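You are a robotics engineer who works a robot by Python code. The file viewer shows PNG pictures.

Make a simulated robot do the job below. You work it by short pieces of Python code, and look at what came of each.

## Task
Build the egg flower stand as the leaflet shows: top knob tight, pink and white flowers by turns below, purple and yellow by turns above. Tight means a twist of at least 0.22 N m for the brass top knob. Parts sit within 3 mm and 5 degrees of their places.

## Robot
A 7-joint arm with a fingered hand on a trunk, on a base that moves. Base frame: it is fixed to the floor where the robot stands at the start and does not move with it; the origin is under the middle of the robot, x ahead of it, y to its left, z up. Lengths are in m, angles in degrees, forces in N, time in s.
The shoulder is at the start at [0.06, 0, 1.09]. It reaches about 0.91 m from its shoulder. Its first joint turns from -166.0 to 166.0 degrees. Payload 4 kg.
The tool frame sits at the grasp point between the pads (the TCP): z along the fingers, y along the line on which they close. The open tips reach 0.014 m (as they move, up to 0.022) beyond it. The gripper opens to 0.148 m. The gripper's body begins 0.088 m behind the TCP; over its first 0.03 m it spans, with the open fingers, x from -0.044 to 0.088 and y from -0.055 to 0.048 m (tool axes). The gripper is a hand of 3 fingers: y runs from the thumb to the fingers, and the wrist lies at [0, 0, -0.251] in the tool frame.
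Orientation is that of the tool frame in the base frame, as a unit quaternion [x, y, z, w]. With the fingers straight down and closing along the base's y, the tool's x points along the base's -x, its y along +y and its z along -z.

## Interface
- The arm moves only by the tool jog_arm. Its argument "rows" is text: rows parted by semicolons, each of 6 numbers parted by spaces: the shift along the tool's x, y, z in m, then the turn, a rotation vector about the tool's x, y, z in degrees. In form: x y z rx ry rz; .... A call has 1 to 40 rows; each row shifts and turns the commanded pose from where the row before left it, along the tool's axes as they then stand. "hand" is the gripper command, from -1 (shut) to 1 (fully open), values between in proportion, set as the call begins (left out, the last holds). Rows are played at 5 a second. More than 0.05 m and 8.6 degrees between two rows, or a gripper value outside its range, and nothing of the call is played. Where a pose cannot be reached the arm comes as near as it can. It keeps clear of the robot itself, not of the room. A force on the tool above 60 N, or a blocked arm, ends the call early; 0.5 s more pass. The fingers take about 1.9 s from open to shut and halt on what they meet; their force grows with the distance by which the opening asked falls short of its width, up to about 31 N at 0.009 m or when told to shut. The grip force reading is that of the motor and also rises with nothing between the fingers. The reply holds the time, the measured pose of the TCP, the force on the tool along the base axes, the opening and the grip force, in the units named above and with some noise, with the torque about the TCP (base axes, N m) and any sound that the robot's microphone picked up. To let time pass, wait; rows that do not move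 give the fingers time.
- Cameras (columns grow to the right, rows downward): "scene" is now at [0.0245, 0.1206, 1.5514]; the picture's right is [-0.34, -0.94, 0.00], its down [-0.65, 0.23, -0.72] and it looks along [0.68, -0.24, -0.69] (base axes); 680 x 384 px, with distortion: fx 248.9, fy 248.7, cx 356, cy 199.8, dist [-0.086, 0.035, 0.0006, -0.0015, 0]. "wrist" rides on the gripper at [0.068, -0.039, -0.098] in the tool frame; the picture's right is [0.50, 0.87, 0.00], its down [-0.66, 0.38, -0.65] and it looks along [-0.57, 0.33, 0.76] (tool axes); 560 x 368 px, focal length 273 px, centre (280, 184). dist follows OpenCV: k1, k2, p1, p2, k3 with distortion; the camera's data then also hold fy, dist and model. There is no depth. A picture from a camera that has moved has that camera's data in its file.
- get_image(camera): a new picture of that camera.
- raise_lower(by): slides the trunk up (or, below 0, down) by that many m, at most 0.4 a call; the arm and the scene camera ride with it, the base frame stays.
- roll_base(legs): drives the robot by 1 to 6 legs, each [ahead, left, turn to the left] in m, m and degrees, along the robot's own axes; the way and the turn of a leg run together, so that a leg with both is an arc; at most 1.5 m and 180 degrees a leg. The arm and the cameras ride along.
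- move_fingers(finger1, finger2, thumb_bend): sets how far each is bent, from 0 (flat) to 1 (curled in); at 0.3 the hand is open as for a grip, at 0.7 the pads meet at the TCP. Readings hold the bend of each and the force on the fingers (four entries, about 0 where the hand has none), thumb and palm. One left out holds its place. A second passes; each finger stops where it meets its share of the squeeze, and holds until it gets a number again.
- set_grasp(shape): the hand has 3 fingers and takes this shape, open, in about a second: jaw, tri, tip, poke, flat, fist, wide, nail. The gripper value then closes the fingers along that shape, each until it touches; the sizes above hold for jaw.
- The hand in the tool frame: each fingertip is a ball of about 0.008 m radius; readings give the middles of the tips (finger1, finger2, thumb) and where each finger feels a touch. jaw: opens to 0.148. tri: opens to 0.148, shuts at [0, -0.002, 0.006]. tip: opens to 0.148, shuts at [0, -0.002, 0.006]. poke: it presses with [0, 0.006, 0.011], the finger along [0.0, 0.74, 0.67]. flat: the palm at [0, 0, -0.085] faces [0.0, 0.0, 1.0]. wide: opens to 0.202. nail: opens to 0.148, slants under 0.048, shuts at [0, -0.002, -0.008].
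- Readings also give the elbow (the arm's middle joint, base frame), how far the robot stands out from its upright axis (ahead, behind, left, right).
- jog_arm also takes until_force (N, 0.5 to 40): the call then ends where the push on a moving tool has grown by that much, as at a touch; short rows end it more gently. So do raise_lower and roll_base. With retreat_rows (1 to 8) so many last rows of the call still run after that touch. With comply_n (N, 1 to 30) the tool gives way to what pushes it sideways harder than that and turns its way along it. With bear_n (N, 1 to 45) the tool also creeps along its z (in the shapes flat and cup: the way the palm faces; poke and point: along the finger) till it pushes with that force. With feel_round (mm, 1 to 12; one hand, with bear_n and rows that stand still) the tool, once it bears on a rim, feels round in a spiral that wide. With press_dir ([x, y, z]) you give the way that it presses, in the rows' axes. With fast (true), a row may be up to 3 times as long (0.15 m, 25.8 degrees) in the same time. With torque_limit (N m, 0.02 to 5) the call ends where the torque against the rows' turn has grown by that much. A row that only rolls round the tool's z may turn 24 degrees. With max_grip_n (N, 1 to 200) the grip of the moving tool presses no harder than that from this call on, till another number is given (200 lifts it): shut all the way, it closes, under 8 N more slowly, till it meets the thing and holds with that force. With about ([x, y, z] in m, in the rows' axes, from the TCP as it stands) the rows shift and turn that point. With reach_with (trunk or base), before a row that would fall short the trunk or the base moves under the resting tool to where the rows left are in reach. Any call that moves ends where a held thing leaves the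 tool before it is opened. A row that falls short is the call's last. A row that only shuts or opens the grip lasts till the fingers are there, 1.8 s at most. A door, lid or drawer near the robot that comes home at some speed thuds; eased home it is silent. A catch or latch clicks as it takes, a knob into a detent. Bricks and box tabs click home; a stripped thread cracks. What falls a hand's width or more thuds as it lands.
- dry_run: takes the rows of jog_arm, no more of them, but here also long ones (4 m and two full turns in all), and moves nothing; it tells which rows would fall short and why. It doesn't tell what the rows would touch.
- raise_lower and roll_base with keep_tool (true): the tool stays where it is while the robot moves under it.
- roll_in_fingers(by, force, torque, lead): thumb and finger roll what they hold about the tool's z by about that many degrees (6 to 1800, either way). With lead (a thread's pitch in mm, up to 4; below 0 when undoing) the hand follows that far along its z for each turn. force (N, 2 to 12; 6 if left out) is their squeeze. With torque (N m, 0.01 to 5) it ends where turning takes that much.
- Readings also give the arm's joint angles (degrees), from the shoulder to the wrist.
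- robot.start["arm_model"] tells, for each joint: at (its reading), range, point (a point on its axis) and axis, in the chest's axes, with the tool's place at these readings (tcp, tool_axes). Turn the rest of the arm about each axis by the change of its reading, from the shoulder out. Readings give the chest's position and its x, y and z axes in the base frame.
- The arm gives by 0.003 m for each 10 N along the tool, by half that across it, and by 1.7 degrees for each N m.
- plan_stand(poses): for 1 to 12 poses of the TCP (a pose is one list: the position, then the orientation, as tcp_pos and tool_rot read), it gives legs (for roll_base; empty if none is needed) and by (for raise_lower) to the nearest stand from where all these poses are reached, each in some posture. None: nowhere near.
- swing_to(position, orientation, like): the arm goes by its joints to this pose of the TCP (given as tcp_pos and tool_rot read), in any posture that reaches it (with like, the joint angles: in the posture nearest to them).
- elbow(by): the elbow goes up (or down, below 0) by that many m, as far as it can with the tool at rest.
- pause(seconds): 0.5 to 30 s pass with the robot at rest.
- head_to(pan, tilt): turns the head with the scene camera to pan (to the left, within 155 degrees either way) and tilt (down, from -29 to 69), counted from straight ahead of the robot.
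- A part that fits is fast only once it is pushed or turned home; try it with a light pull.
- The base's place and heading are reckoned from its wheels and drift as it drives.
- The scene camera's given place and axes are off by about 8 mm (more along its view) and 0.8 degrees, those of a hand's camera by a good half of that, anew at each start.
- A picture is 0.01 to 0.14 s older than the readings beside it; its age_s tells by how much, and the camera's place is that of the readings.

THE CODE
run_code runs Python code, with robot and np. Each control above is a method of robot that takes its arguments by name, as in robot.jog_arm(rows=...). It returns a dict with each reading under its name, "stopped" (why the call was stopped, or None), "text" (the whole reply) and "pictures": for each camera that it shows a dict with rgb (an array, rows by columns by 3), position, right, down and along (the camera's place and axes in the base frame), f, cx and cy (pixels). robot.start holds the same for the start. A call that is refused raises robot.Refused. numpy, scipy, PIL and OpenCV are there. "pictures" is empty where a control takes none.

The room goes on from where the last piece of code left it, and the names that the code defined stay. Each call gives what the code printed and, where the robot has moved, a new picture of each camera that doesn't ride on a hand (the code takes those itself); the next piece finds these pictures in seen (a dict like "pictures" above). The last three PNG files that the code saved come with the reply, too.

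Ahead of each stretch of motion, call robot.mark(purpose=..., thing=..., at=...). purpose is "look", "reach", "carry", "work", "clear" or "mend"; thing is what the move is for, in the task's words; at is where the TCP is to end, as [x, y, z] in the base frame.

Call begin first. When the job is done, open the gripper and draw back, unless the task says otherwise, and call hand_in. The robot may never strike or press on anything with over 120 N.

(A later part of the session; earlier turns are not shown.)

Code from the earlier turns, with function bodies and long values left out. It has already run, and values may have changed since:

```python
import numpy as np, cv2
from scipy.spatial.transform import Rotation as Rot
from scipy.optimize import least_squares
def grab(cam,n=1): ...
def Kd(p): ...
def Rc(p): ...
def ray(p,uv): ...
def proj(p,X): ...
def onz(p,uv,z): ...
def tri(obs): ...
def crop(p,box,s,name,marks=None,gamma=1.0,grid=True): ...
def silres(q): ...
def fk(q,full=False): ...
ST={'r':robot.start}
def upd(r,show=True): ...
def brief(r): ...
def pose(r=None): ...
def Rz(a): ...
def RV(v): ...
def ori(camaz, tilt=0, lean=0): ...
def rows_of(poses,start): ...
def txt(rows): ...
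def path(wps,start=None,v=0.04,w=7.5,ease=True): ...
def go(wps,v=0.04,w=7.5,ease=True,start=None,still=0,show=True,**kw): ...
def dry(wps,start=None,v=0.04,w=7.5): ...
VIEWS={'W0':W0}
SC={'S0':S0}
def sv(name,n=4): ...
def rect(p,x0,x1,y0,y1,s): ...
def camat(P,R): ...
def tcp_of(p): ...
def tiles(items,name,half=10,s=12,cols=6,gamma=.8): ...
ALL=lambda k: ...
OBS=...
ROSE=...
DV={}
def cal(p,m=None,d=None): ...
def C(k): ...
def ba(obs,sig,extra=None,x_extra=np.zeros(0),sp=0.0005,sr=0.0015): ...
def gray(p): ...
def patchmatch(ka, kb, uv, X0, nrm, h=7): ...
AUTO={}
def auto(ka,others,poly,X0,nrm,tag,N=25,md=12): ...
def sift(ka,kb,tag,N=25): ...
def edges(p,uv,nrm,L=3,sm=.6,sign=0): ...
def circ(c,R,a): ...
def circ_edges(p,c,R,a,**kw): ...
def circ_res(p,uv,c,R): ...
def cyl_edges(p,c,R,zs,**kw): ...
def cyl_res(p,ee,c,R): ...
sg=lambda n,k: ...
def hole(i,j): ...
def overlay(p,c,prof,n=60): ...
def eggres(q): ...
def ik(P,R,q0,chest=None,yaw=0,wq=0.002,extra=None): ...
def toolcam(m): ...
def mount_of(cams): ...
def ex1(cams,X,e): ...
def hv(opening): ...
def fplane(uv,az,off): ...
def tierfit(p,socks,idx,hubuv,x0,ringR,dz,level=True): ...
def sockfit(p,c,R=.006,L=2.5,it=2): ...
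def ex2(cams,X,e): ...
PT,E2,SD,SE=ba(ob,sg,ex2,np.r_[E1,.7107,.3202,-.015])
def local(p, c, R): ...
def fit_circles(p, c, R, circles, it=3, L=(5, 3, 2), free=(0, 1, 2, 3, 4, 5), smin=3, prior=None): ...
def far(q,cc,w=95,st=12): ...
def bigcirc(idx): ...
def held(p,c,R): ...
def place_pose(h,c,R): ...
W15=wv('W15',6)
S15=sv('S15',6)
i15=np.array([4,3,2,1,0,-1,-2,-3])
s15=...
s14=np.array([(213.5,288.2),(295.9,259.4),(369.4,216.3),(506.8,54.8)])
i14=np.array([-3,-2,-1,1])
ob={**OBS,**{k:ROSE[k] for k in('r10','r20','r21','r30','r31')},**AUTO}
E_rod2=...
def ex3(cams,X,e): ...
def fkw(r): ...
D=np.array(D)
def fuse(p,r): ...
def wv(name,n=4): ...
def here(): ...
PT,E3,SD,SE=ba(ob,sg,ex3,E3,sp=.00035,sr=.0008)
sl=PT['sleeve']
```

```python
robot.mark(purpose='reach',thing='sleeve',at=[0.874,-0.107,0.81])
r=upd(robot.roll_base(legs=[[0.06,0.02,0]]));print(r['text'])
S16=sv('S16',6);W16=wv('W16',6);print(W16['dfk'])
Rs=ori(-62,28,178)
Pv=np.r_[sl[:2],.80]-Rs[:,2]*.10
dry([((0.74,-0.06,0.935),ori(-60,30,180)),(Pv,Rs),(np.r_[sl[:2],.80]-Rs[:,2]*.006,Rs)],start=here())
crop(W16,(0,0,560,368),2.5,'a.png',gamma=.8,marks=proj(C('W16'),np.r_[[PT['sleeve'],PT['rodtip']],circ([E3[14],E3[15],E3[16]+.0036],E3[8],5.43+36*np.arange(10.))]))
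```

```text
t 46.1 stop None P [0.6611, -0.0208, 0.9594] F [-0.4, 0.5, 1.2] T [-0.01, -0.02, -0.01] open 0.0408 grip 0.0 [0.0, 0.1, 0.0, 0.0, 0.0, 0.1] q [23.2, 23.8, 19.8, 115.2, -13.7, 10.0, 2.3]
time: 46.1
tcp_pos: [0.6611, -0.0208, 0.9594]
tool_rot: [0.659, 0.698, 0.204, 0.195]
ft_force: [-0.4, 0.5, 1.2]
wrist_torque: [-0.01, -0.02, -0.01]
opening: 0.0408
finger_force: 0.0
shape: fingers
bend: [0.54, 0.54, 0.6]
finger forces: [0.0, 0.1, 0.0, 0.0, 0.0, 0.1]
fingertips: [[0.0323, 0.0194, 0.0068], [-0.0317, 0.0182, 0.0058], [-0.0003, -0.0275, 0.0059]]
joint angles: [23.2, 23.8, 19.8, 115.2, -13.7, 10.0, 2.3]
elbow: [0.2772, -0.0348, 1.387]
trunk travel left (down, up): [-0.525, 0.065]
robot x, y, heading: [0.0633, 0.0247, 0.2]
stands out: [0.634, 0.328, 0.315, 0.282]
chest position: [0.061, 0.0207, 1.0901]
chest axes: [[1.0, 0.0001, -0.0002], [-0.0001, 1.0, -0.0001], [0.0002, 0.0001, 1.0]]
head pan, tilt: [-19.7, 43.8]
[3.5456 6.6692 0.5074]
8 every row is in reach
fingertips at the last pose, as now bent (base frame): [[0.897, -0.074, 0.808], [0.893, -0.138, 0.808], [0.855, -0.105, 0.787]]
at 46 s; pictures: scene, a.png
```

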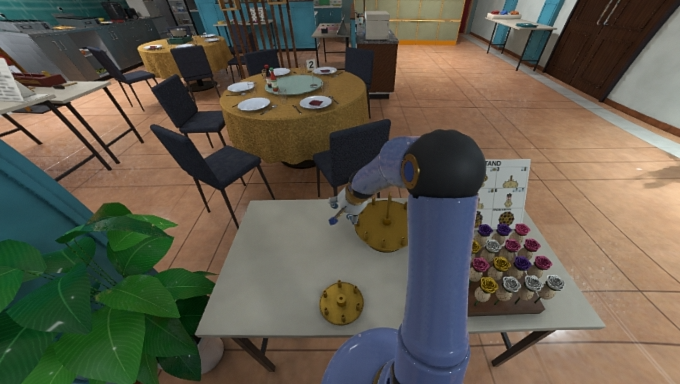

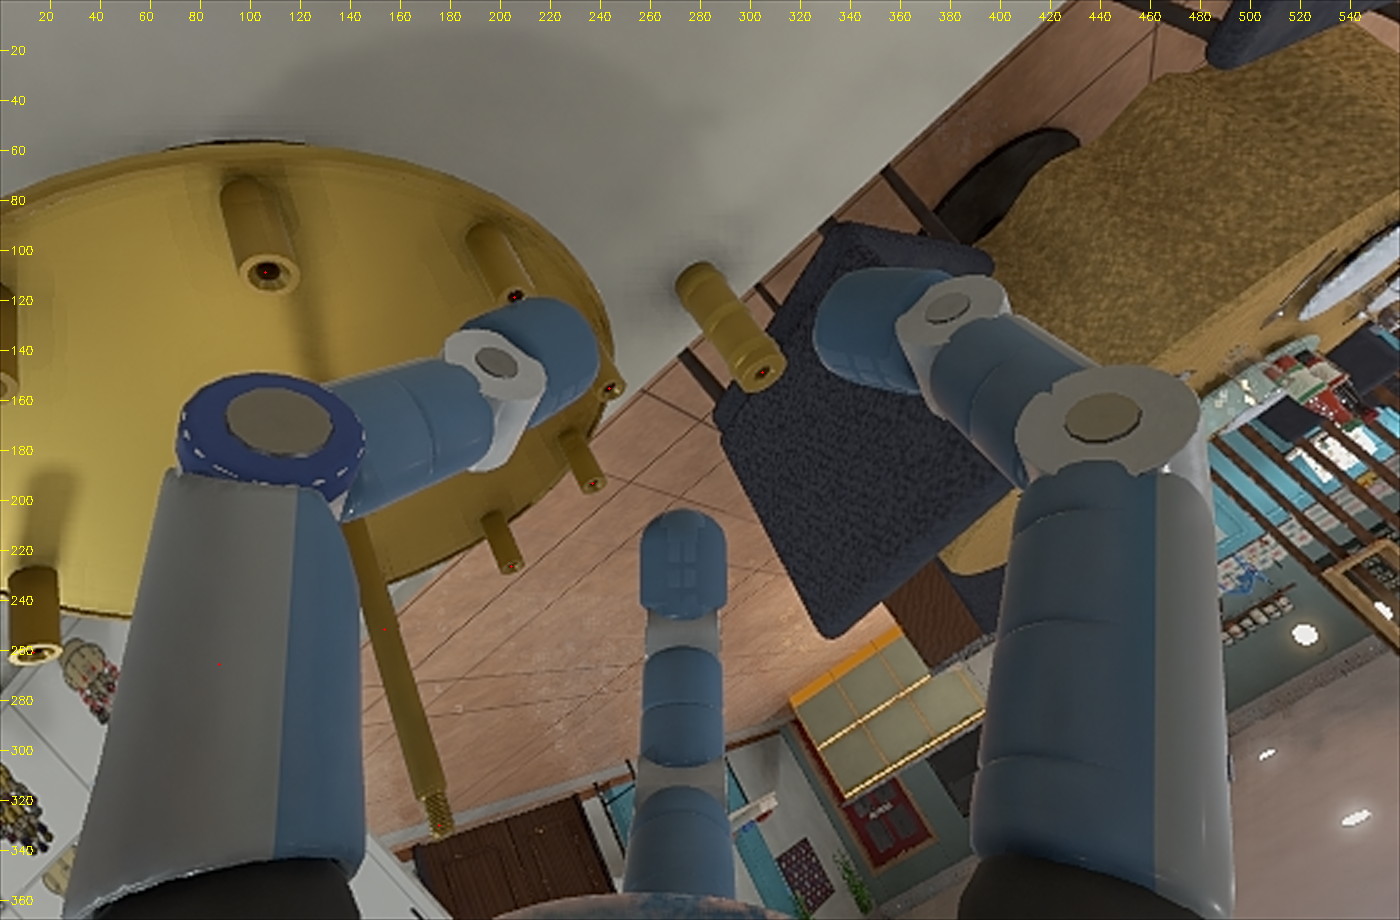

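```python
Sref=SC['S15'];CH0=np.array([0.0001,0.0002,1.0898]);HEAD={'off':Sref['position']-CH0,'R':Rc(Sref)}
def chest_now():
    s=robot.get_image(camera='scene')['pictures']['scene'];A=Rc(s).T@HEAD['R'];return s['position']-A@HEAD['off'],A
def fuse(p,r):
    raw=p.setdefault('raw',{k:p[k] for k in('position','right','down','along')})
    P,R=tcp_of(raw);Pm,Rm=pose(r);Pf,Rf=fk(r['joint angles'])
    c,A=chest_now();Pf=c+A@Pf;Rf=A@Rf
    wf=.28 if np.linalg.norm(Pf-(P+Pm)/2)<.003 else 0
    Pb=(P+Pm)/2*(1-wf)+wf*Pf
    Rb=Rot.from_matrix([R,Rf,Rm]).mean(weights=[.55,wf*1.1+1e-6,.15]).as_matrix()
    c=camat(Pb,Rb);p.update({k:c[k] for k in('position','right','down','along')});p['dfk']=(Pf-(P+Pm)/2)*1e3
    return p
fuse(W16,ST['r']);print(W16['dfk'],chest_now())
ringR=E3[8];sdz=E3[9]-PT['bighub'][2];BIG=np.array([E3[14],E3[15],E3[16]]);BIGYAW=E3[17]*100
sk=circ(BIG+[0,0,sdz],ringR,BIGYAW+36*np.arange(10.))
pp=proj(C('W16'),np.r_[sk[[3,1,0,9,6]],[PT['sleeve'],PT['rodtip']]])
tiles([('%d'%i,W16,u) for i,u in enumerate(pp)],'a.png',half=14,s=10,cols=4);print(pp)
r=go([((0.745,-0.06,0.935),ori(-60,30,180)),(Pv,Rs)],start=here(),v=.03,hand=hv(.05),still=1);print(r['fingertips'],r['bend'])
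W17=wv('W17',6)
crop(W17,(0,0,560,368),2.5,'b.png',gamma=.8,marks=proj(C('W17'),np.r_[circ(sl,.0148,np.arange(0,360,15.)),circ(np.r_[sl[:2],.7395],.0148,np.arange(0,360,15.))]))
```

```text
[0.3197 1.7015 0.0826] (array([0.0607, 0.0209, 1.0898]), array([[ 1.    , -0.0002,  0.0002],
       [ 0.0002,  1.    , -0.    ],
       [-0.0002,  0.    ,  1.    ]]))
[[105.4262 109.166 ]
 [242.872  155.1753]
 [236.3411 193.3528]
 [203.7364 226.1242]
 [ 12.7091 260.646 ]
 [304.2755 148.6569]
 [174.8877 329.9535]]
t 48.2 stop None P [0.831, -0.1038, 0.8875] F [0.4, -0.8, -0.3] T [0.05, -0.01, 0.02] open 0.0478 grip 0.1 [0.0, 0.0, 0.1, 0.0, 0.0, 0.0] q [19.6, 59.2, 16.4, 61.1, -14.3, 33.6, -2.8]
   err mm [-0.6569  1.2423 -0.7948] deg [0.1169 0.0041 0.1918]
[[0.0286, 0.0175, 0.0062], [-0.0272, 0.0161, 0.0061], [-0.0002, -0.0331, 0.0062]] [0.56, 0.57, 0.57]
at 48 s; pictures: scene, a.png, b.png
```

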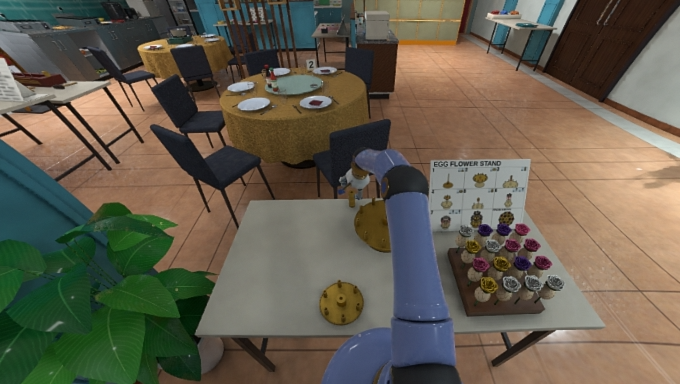

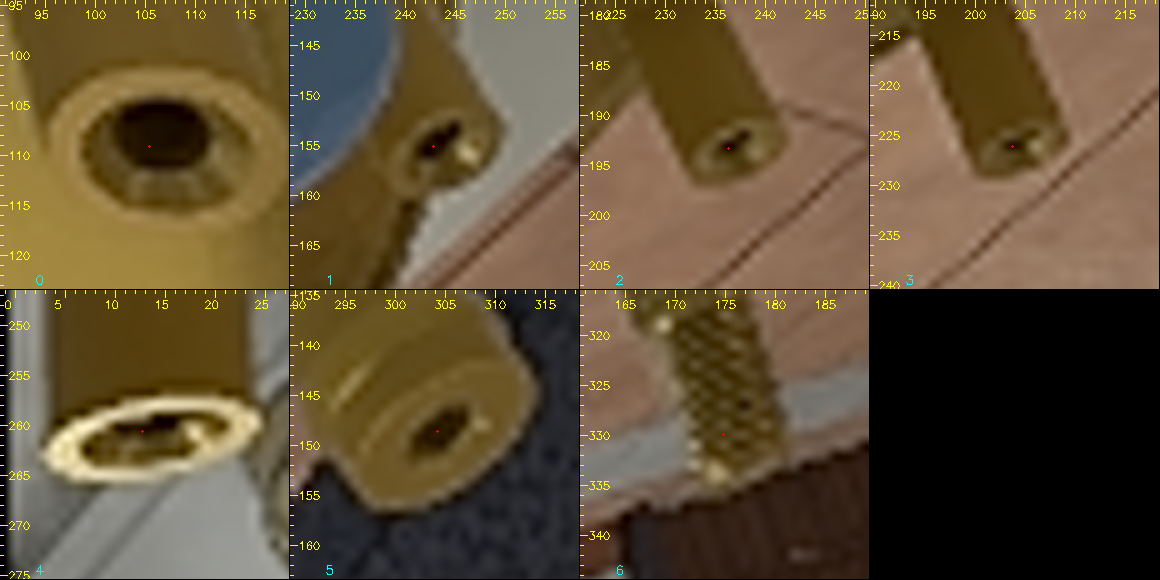

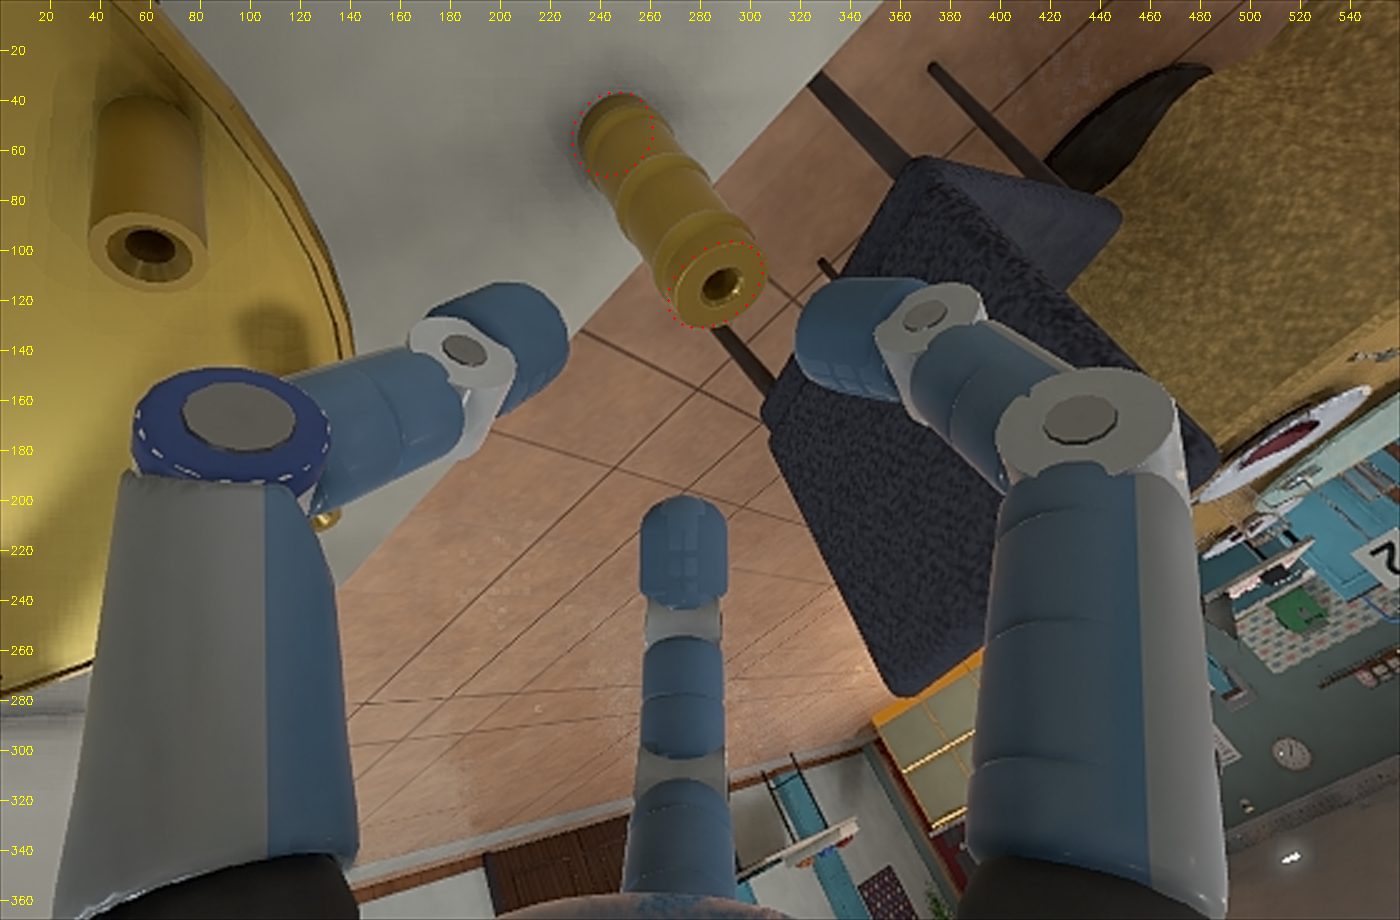

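```python
a24=np.arange(0,360,15.)
c,R,E,m=fit_circles(C('W17'),sl,np.eye(3),[((0,0,0),.0148,far),((0,0,0),.007,a24),((0,0,-.0843),.0148,lambda q,cc:far(q,cc,70)+180)],free=(0,1),L=(3,2,1.5));print(c,m)
crop(W17,(215,25,320,140),8,'a.png',gamma=.7,marks=E)
sl2=c.copy()
Pg=np.r_[sl2[:2],0]-Rs@[0,.002,.006];Pg[2]=.805
st=here()
r=go([(Pg-Rs[:,2]*.035,Rs),(Pg,Rs)],start=st,v=.015,hand=hv(.057),still=1);print(r['fingertips'])
W18=wv('W18',6);P,Rt=tcp_of(W18);print((P-Pg)*1e3)
c,R,E,m=fit_circles(C('W18'),sl2,np.eye(3),[((0,0,0),.0148,a24),((0,0,0),.007,a24)],free=(0,1),L=(3,2,1.5));print(c,m)
print('tips rel. axis',(P+np.array(r['fingertips'])@Rt.T-c)*1e3)
crop(W18,(140,40,420,300),4.5,'b.png',gamma=.7,marks=E)
```

```text
[ 0.8806 -0.1064  0.8238] 0.20511808914637158
t 50.4 stop None P [0.8756, -0.1087, 0.8056] F [-0.1, -0.8, -0.8] T [-0.01, 0.02, 0.03] open 0.0547 grip 0.0 [0.1, 0.1, 0.0, 0.0, 0.1, 0.0] q [15.3, 79.7, 15.7, 33.5, -14.4, 40.3, -5.3]
   err mm [-0.4603 -2.4475  0.6   ] deg [-0.3537  0.091  -0.2603]
[[0.0322, 0.0174, 0.0061], [-0.0311, 0.0179, 0.0074], [-0.0001, -0.0356, 0.0055]]
[-0.7878 -2.0109  0.8779]
[ 0.8812 -0.1075  0.8238] 0.30514089247312703
tips rel. axis [[ 13.4729  30.7058 -15.3809]
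 [ 12.1098 -32.5921 -15.9733]
 [-34.8678   0.1019 -39.4482]]
at 50 s; pictures: scene, a.png, b.png
```

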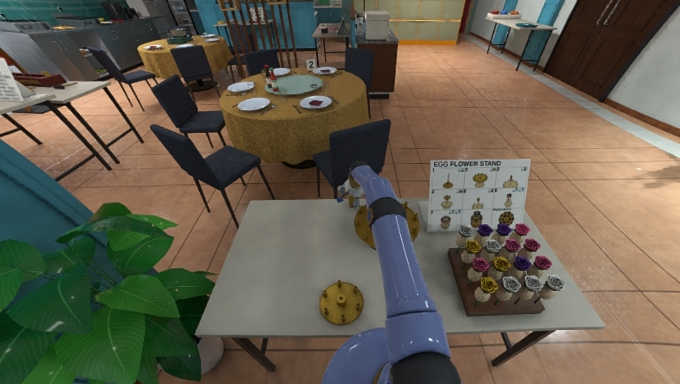

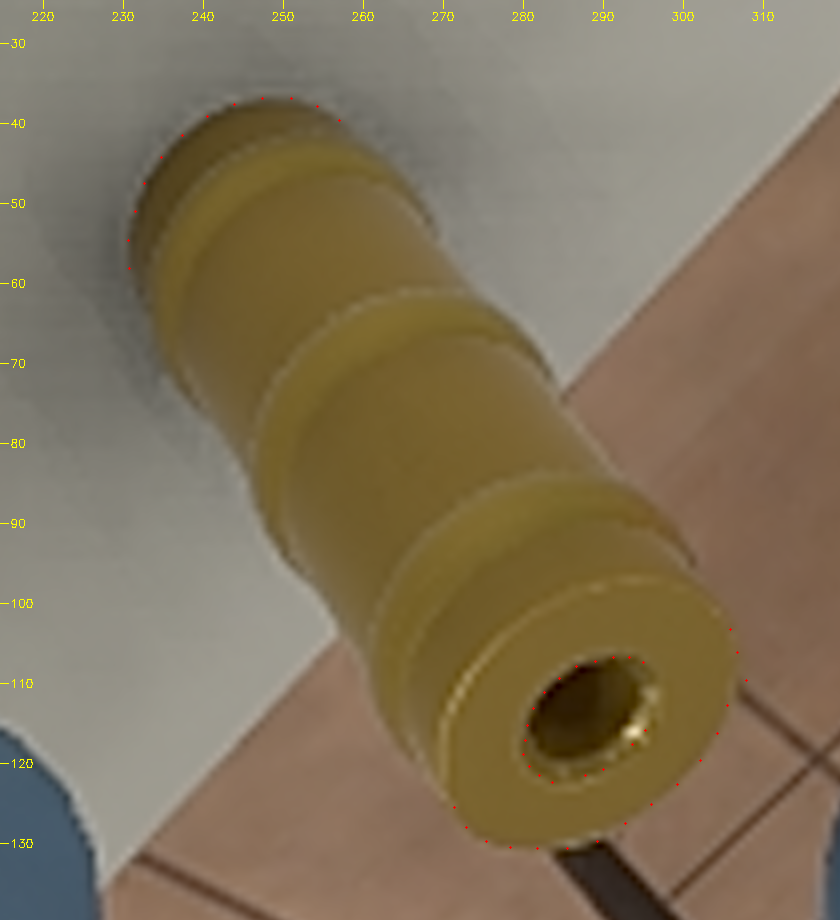

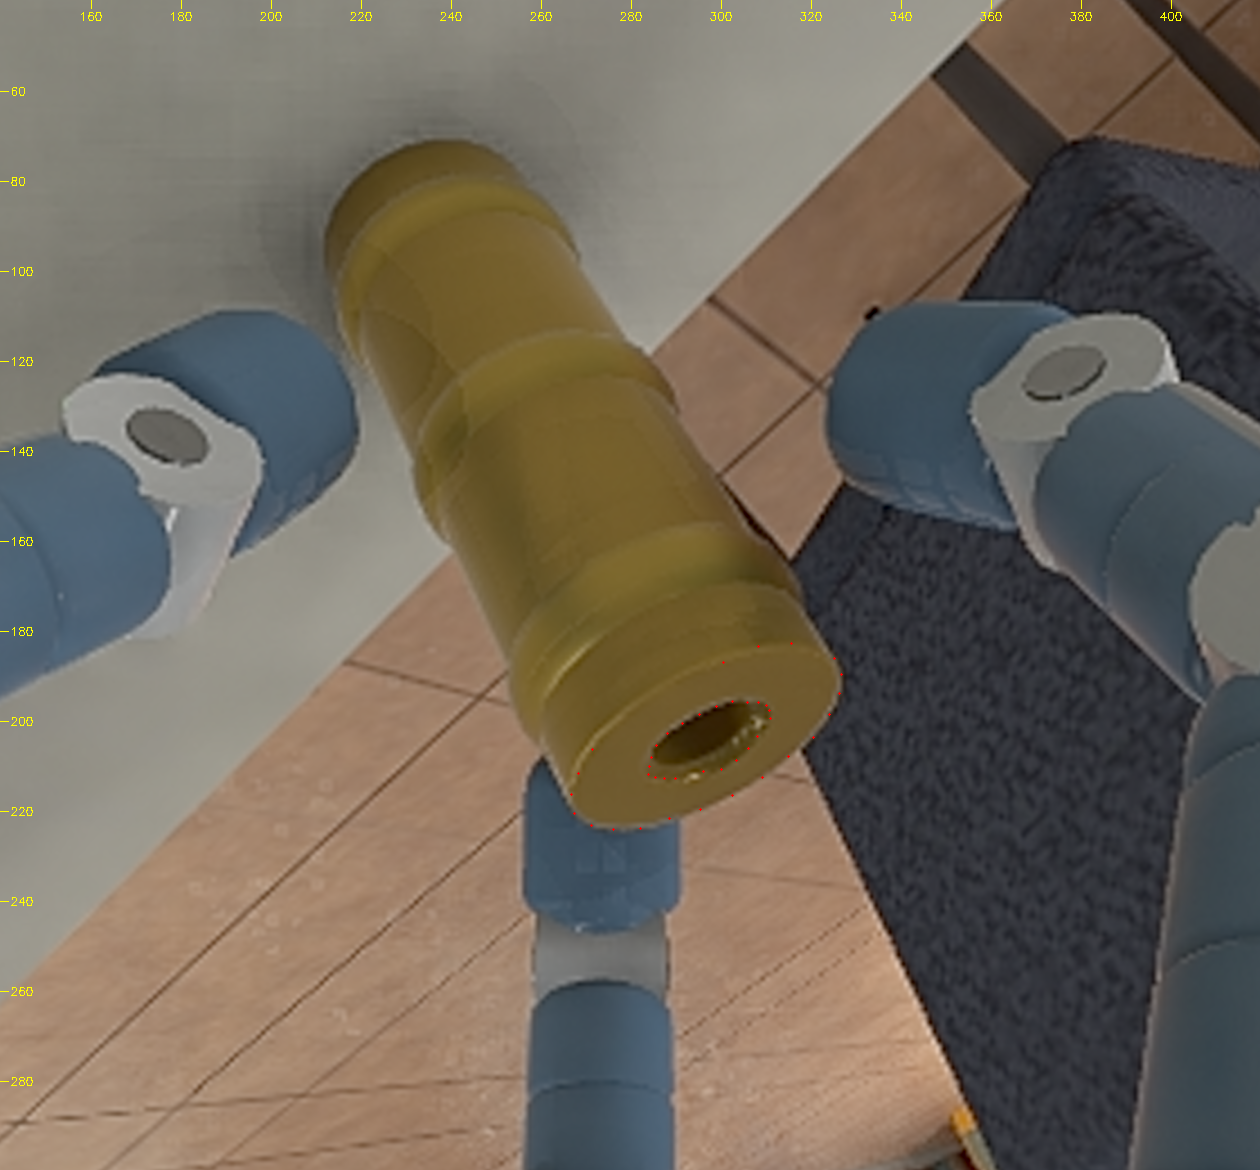

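```python
st=here()
r=go([(st[0]+[.0018,.0009,-.001],Rs)],start=st,ease=False,hand=-1,max_grip_n=14,still=3);print(r['text'])
W19=wv('W19',6)
crop(W19,(140,40,420,300),4.5,'b.png',gamma=.7)
```

```text
t 51.7 stop None P [0.8766, -0.1079, 0.804] F [0.1, -0.6, 0.1] T [0.0, 0.03, -0.02] open 0.0253 grip 13.3 [2.8, 2.6, 0.0, 0.0, 2.5, 0.0] q [15.4, 80.4, 16.1, 32.2, -14.1, 40.7, -5.8]
   err mm [-0.4725 -0.5367 -0.8779] deg [ 0.1953  0.0027 -0.1227]
time: 51.7
tcp_pos: [0.8766, -0.1079, 0.804]
tool_rot: [0.699, 0.673, 0.169, 0.173]
ft_force: [0.1, -0.6, 0.1]
mean force: [-0.11, 0.23, -0.05]
wrist_torque: [0.0, 0.03, -0.02]
opening: 0.0253
finger_force: 13.3
shape: jaw
bend: [0.62, 0.63, 0.63]
finger forces: [2.8, 2.6, 0.0, 0.0, 2.5, 0.0]
fingertips: [[0.0196, 0.0118, 0.0058], [-0.0179, 0.01, 0.0055], [0.0001, -0.021, 0.0062]]
touch: [[0.0148, 0.0079, 0.0057], [-0.0119, 0.0084, 0.0066], [0.0016, -0.0161, 0.009]]
joint angles: [15.4, 80.4, 16.1, 32.2, -14.1, 40.7, -5.8]
elbow: [0.4496, -0.0605, 1.11]
joints allow a turn about the tool's z of: [190.0, -180.0]
trunk travel left (down, up): [-0.525, 0.065]
robot x, y, heading: [0.063, 0.0246, 0.2]
stands out: [0.845, 0.328, 0.315, 0.282]
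chest position: [0.0608, 0.0205, 1.0901]
chest axes: [[1.0, 0.0002, -0.0002], [-0.0002, 1.0, 0.0], [0.0002, 0.0, 1.0]]
head pan, tilt: [-19.7, 43.8]
at 52 s; pictures: scene, b.png
```

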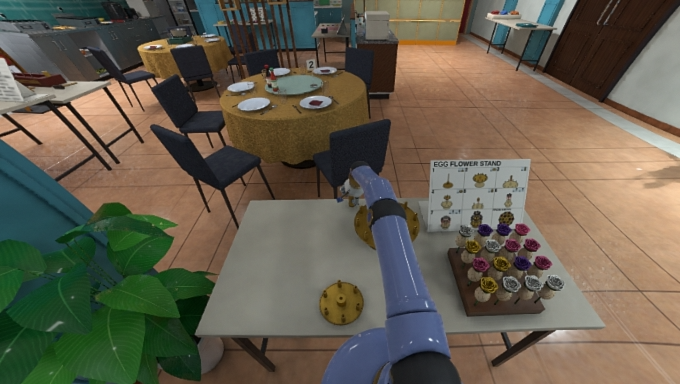

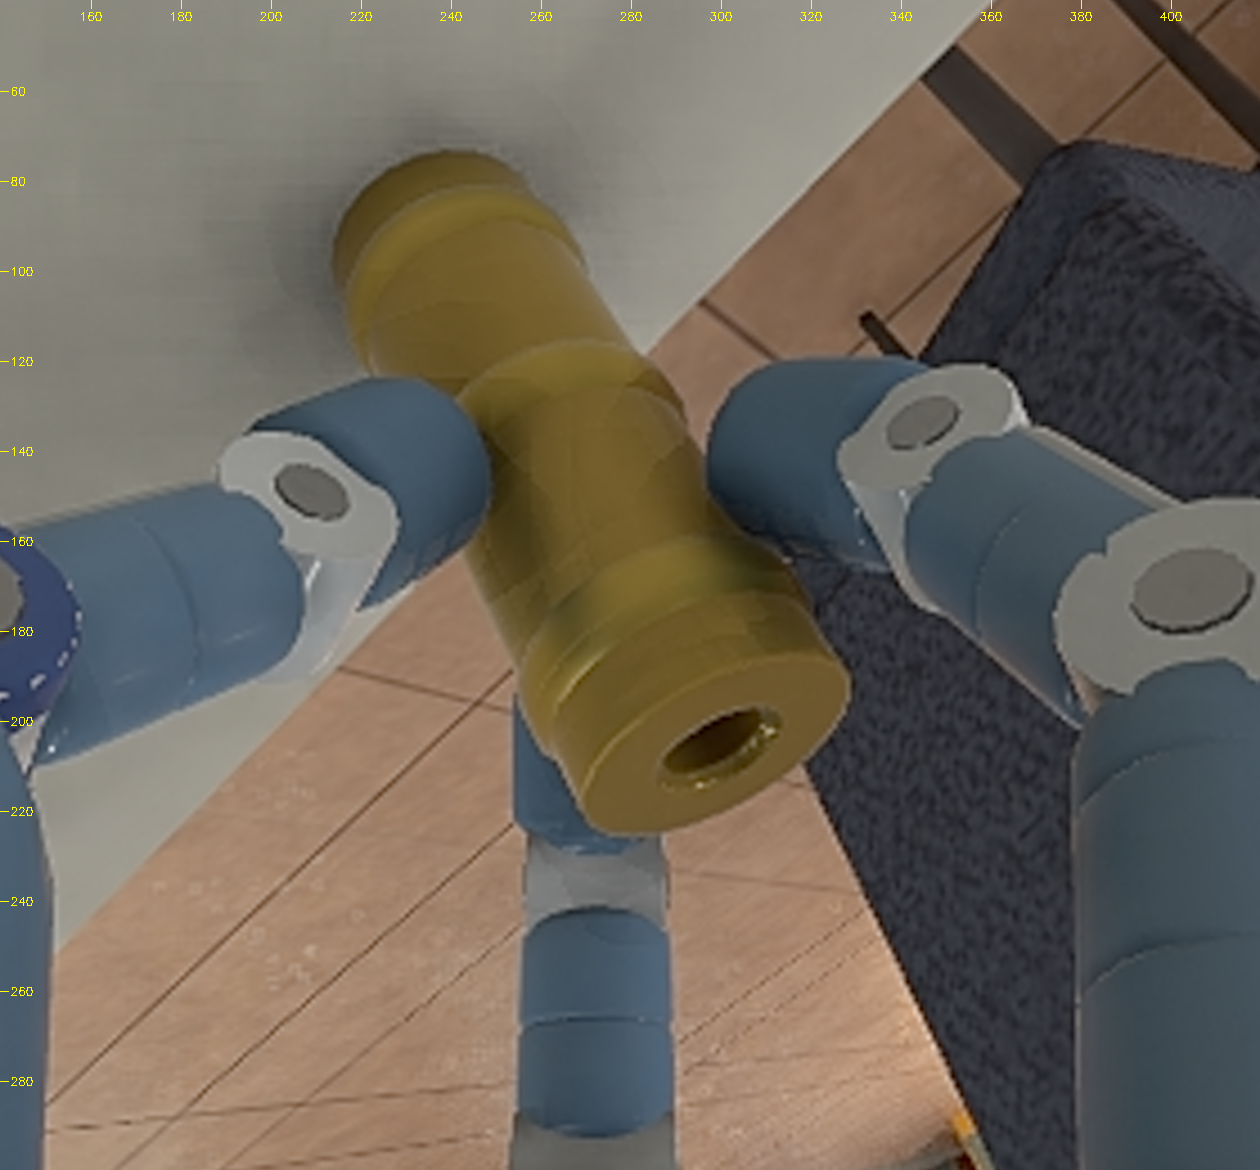

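```python
robot.mark(purpose='carry',thing='sleeve',at=[0.662,-0.18,0.915])
st=here()
ps=[st,st]+[(st[0]+[-.1*h,0,h],st[1]) for h in (.003,.008,.015,.025,.035,.04)]
r=upd(robot.jog_arm(rows=txt(np.r_[rows_of(ps,st),np.zeros((2,6))]),hand=-1,max_grip_n=26));print(r['fingertips'],r.get('touch'),r.get('mean force'))
W20=wv('W20',6);P,Rt=tcp_of(W20)
def slcirc(): return [((0,0,0),.0148,a24),((0,0,0),.007,a24),((0,0,-.0843),.0148,lambda q,cc:far(q,cc,75,7.5)+180)]
Hs=held(W19,np.array([.8812,-.1072,.8238]),np.eye(3))
for k in ('W19','W20'):
    P,Rt=tcp_of(VIEWS[k]);c,R,E,m=fit_circles(C(k),P+Rt@Hs[0],Rt@Hs[1],slcirc(),free=(0,1,2,3,4),L=(6,3,2));Hs=held(VIEWS[k],c,R);print(k,c,R[:,2],m,Hs[0],Hs[1][:,2])
crop(W20,(140,40,420,300),4.5,'b.png',gamma=.7,marks=E)
```

```text
t 54.0 stop None P [0.8731, -0.1078, 0.8438] F [0.2, -0.7, -1.2] T [-0.02, -0.04, 0.01] open 0.0247 grip 25.6 [25.6, 22.5, 0.0, 0.1, 19.7, 0.0] q [16.1, 74.1, 15.9, 38.2, -13.8, 41.1, -4.9]
[[0.0197, 0.0103, 0.0044], [-0.0156, 0.0085, 0.0052], [-0.0002, -0.0179, 0.0046]] [[0.0149, 0.0078, 0.005], [-0.0115, 0.0078, 0.0035], [0.0012, -0.0136, 0.007]] [0.05, 0.16, -1.56]
W19 [ 0.8833 -0.1065  0.8236] [ 0.0046 -0.0059  1.    ] 0.16557230537003528 [ 0.0015  0.0145 -0.0143] [-0.0031  0.4732 -0.881 ]
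W20 [ 0.8747 -0.1044  0.8655] [-0.1317  0.0139  0.9912] 0.15079481715087376 [ 0.0032  0.0111 -0.0181] [ 0.0112  0.3484 -0.9373]
at 54 s; pictures: scene, b.png
```

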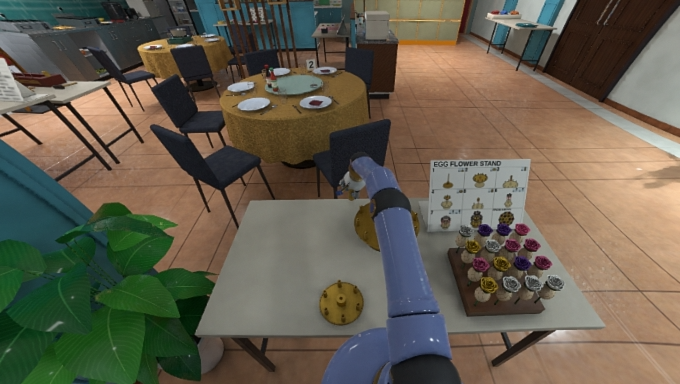

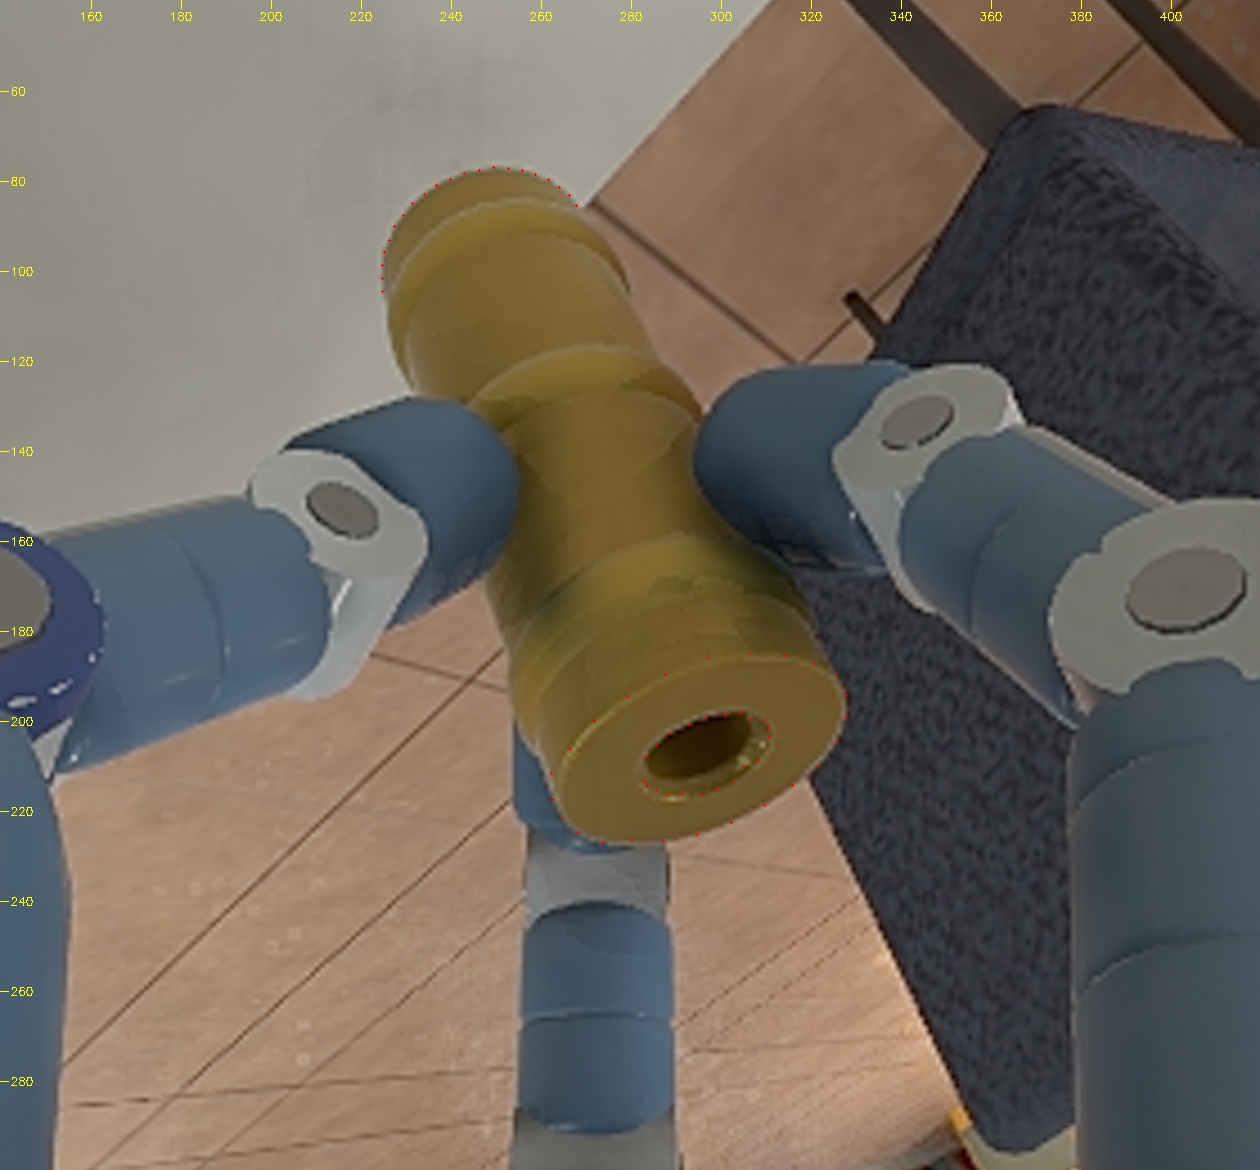

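```python
def upright(Hs,Rref):
    # least turn of Rref that makes the held thing's axis vertical
    a=Rref@Hs[1][:,2];v=np.cross(a,[0,0,1]);return Rot.from_rotvec(v/np.linalg.norm(v)*np.arccos(a[2])).as_matrix()@Rref
rodxy=np.array([.6673,-.1802])
Ru=upright(Hs,ori(-68,20,172));botT=Hs[0]-.0843*Hs[1][:,2]
d=np.array([np.cos(np.radians(-68)),np.sin(np.radians(-68))])
Pa=np.r_[rodxy+.02*d,.979+.022]-Ru@botT;print(Pa)
st=here()
wp=[((0.83,-0.115,0.95),upright(Hs,ori(-64,20,176))),((0.75,-0.16,1.065),Ru),(Pa,Ru)]
dry(wp,start=st)
r=go(wp,start=st,v=.035,still=1)
W21=wv('W21',8);P,Rt=tcp_of(W21);print(W21['dfk'])
c,R,E,m=fit_circles(C('W21'),P+Rt@Hs[0],Rt@Hs[1],slcirc(),free=(0,1,2,3,4),L=(5,3,2));Hs=held(W21,c,R);print(c,R[:,2],m,Hs[0],Hs[1][:,2],'bottom',c-.0843*R[:,2])
sk=circ(np.r_[rodxy,BIG[2]+sdz],ringR,BIGYAW+36*np.arange(10.))
crop(W21,(0,0,560,368),2.5,'b.png',gamma=.7,marks=np.r_[E,proj(C('W21'),np.r_[sk,[np.r_[rodxy,.9756]],[np.r_[rodxy,BIG[2]]]])])
```

```text
[ 0.6703 -0.2011  1.0645]
9 every row is in reach
fingertips at the last pose, as now bent (base frame): [[0.684, -0.183, 1.062], [0.679, -0.218, 1.062], [0.656, -0.198, 1.052]]
t 57.2 stop None P [0.6716, -0.2009, 1.0644] F [-0.4, 0.4, -0.5] T [0.01, 0.0, 0.02] open 0.0253 grip 25.9 [28.4, 23.9, 0.1, 0.1, 19.4, 0.0] q [38.3, 29.3, 20.1, 80.8, -5.3, 51.5, -11.8]
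   err mm [ 1.2952  0.2338 -0.0532] deg [ 0.0031 -0.2263  0.2051]
[-0.5079 -0.3486 -0.2195]
[ 0.6761 -0.1988  1.0851] [-0.0237 -0.0067  0.9997] 0.1961611477546586 [ 0.0027  0.0117 -0.0179] [ 0.0003  0.3305 -0.9438] bottom [ 0.6781 -0.1982  1.0008]
at 57 s; pictures: scene, b.png
```

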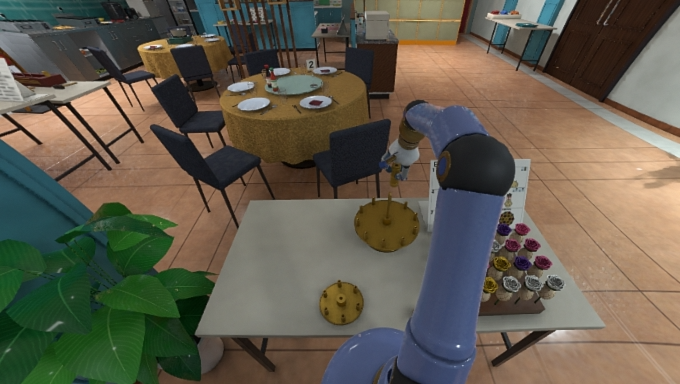

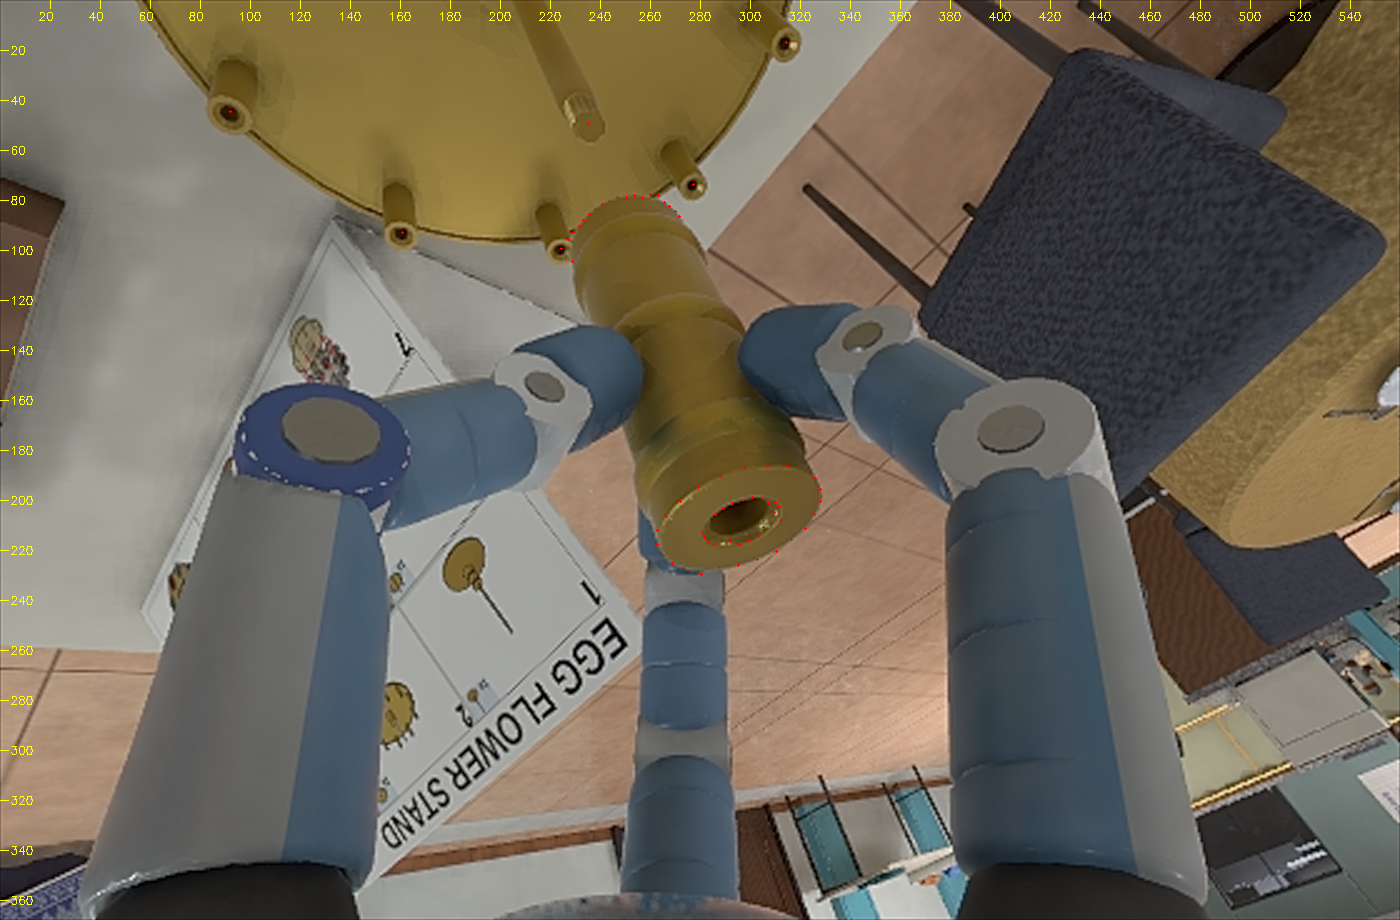

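```python
print(onz(C('W21'),(235.6,50.6),.978))
st=here();Ru=upright(Hs,st[1]);botT=Hs[0]-.0843*Hs[1][:,2]
Pa=np.r_[rodxy,.988]-Ru@botT
r=go([(Pa,Ru)],start=st,v=.012)
st=here();print((st[0]+st[1]@botT-np.r_[rodxy,.988])*1e3)
Pa[2]=st[0][2]
ps=[(Pa-[0,0,.002],Ru)]+[(Pa-[0,0,.002+.005*k],Ru) for k in range(1,27)]+[(Pa-[0,0,.132+.002*k],Ru) for k in range(1,8)]
r=upd(robot.jog_arm(rows=txt(rows_of(ps,st)),until_force=4,max_grip_n=16));print(r['text'])
W22=wv('W22',6);P,Rt=tcp_of(W22)
c,R,E,m=fit_circles(C('W22'),P+Rt@Hs[0],Rt@Hs[1],slcirc()[:1],free=(0,1,2),L=(5,3,2));print(c,P+Rt@botT)
crop(W22,(0,0,560,368),2.5,'b.png',gamma=.7,marks=E)
```

```text
[ 0.6673 -0.1802  0.978 ]
t 58.7 stop None P [0.6617, -0.1827, 1.0524] F [0.0, 0.0, -1.1] T [0.0, 0.03, 0.02] open 0.0252 grip 26.0 [28.4, 24.0, 0.1, 0.1, 18.5, 0.0] q [36.7, 27.7, 19.6, 85.1, -6.1, 49.8, -9.6]
   err mm [-0.1942 -0.5421  0.8576] deg [ 0.0737 -0.0438 -0.0249]
[-0.7636 -0.5893  0.6135]
t 62.5 stop stopped in row 17: the force on the tool changed by as much as was asked; the commanded pose now lies on the row's line, as far along as the tool got P [0.6614, -0.1822, 0.9802] F [-1.3, 0.1, -2.0] T [-0.03, 0.09, 0.0] open 0.0239 grip 16.0 [18.2, 14.9, 0.1, 0.0, 9.3, 0.0] q [35.5, 32.1, 17.8, 91.2, -7.5, 39.4, -8.9]
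time: 62.5
tcp_pos: [0.6614, -0.1822, 0.9802]
tool_rot: [0.743, 0.648, 0.11, 0.125]
ft_force: [-1.3, 0.1, -2.0]
wrist_torque: [-0.03, 0.09, 0.0]
opening: 0.0239
finger_force: 16.0
shape: jaw
bend: [0.63, 0.64, 0.64]
finger forces: [18.2, 14.9, 0.1, 0.0, 9.3, 0.0]
fingertips: [[0.0196, 0.0103, 0.0055], [-0.0163, 0.0106, 0.0057], [-0.0004, -0.0183, 0.0049]]
touch: [[0.0148, 0.0089, 0.0054], [-0.0106, 0.0085, 0.0053], [0.0013, -0.0135, 0.007]]
joint angles: [35.5, 32.1, 17.8, 91.2, -7.5, 39.4, -8.9]
elbow: [0.2973, -0.093, 1.3575]
joints allow a turn about the tool's z of: [220.0, -200.0]
trunk travel left (down, up): [-0.524, 0.066]
robot x, y, heading: [0.063, 0.0246, 0.2]
stands out: [0.635, 0.328, 0.314, 0.282]
chest position: [0.0606, 0.0204, 1.0897]
chest axes: [[1.0, 0.0002, -0.0001], [-0.0002, 1.0, 0.0001], [0.0001, -0.0001, 1.0]]
head pan, tilt: [-19.7, 43.8]
stopped in row 17: the force on the tool changed by as much as was asked; the commanded pose now lies on the row's line, as far along as the tool got
[ 0.6664 -0.1803  1.0011] [ 0.6668 -0.1804  0.9172]
at 63 s; pictures: scene, b.png
```

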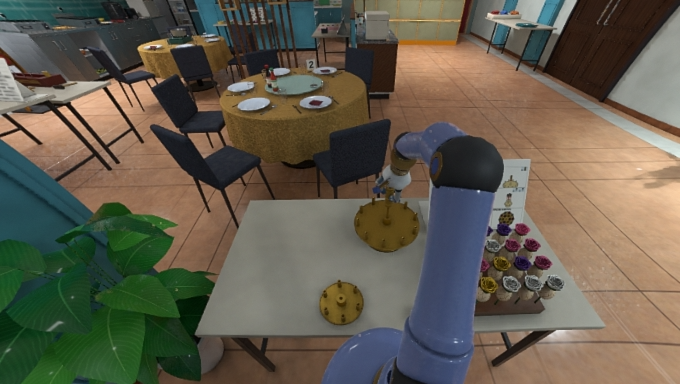

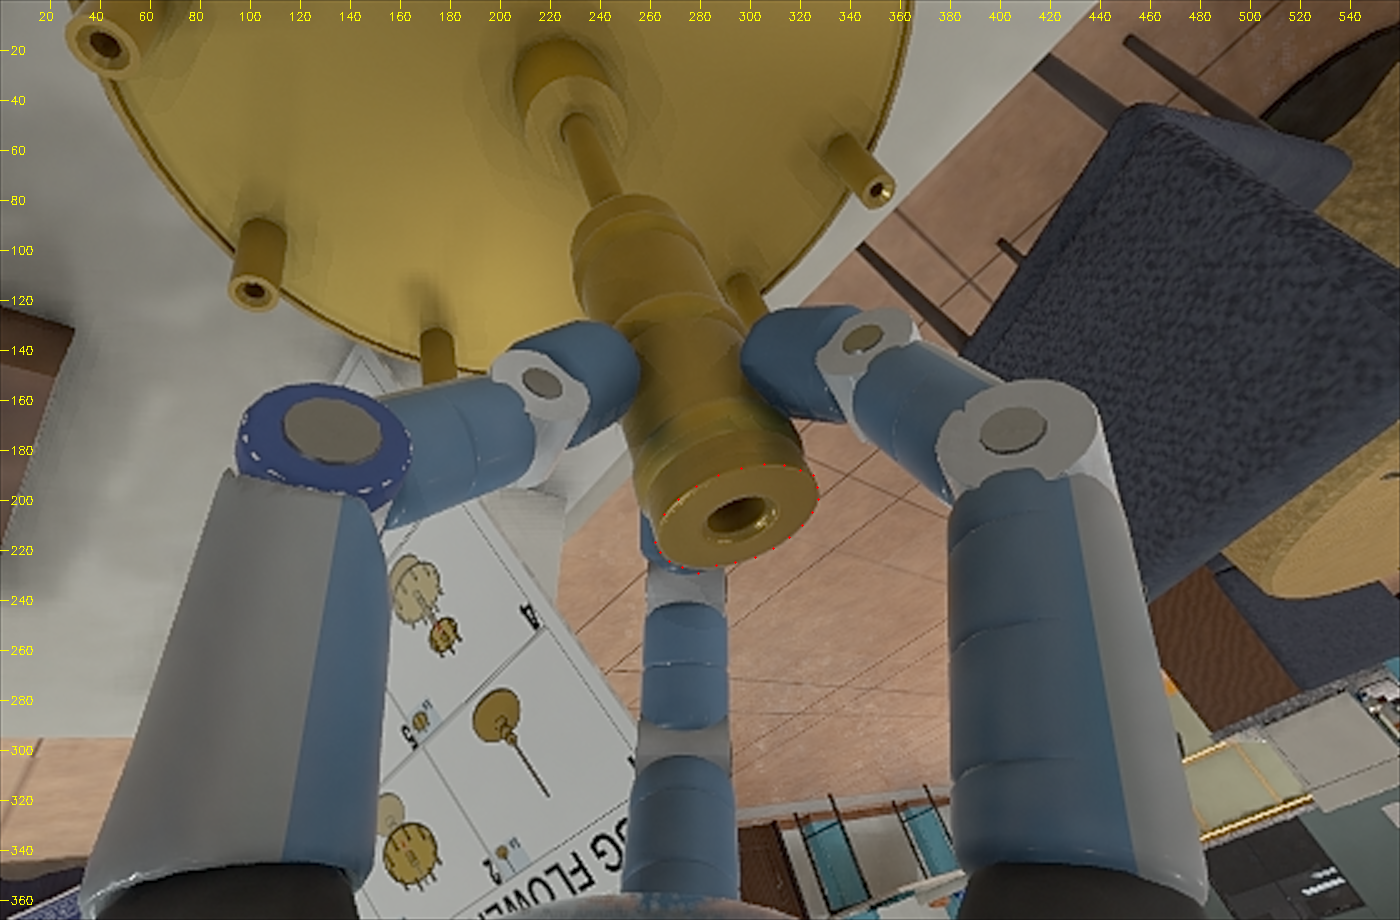

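```python
st=here();R2=RV([0,.8,0])@st[1];Pa=st[0]+[.0002,0,0]
ps=[(Pa-[0,0,.005*k],R2) for k in range(1,13)]+[(Pa-[0,0,.06+.002*k],R2) for k in range(1,8)]
r=upd(robot.jog_arm(rows=txt(rows_of(ps,st)),until_force=6));print(r.get('touch'))
W23=wv('W23',6);P,Rt=tcp_of(W23)
c,R,E,m=fit_circles(C('W23'),P+Rt@Hs[0],Rt@Hs[1],slcirc()[:1],free=(0,1,2),L=(5,3,2));print(c,P+Rt@botT)
crop(W23,(0,0,560,368),2.5,'b.png',gamma=.7,marks=E)
```

```text
t 66.8 stop stopped in row 19: the force on the tool changed by as much as was asked; the commanded pose now lies on the row's line, as far along as the tool got P [0.6609, -0.1822, 0.9131] F [-3.0, 1.0, 1.1] T [-0.01, 0.02, -0.02] open 0.0253 grip 16.3 [18.4, 15.3, 0.1, 0.1, 9.7, 0.0] q [33.3, 38.2, 15.2, 93.8, -9.6, 31.2, -7.6]
[[0.0158, 0.0092, 0.0035], [-0.011, 0.0094, 0.005], [0.0009, -0.013, 0.0064]]
[ 0.6654 -0.1791  0.9334] [ 0.6654 -0.1804  0.8487]
at 67 s; pictures: scene, b.png
```

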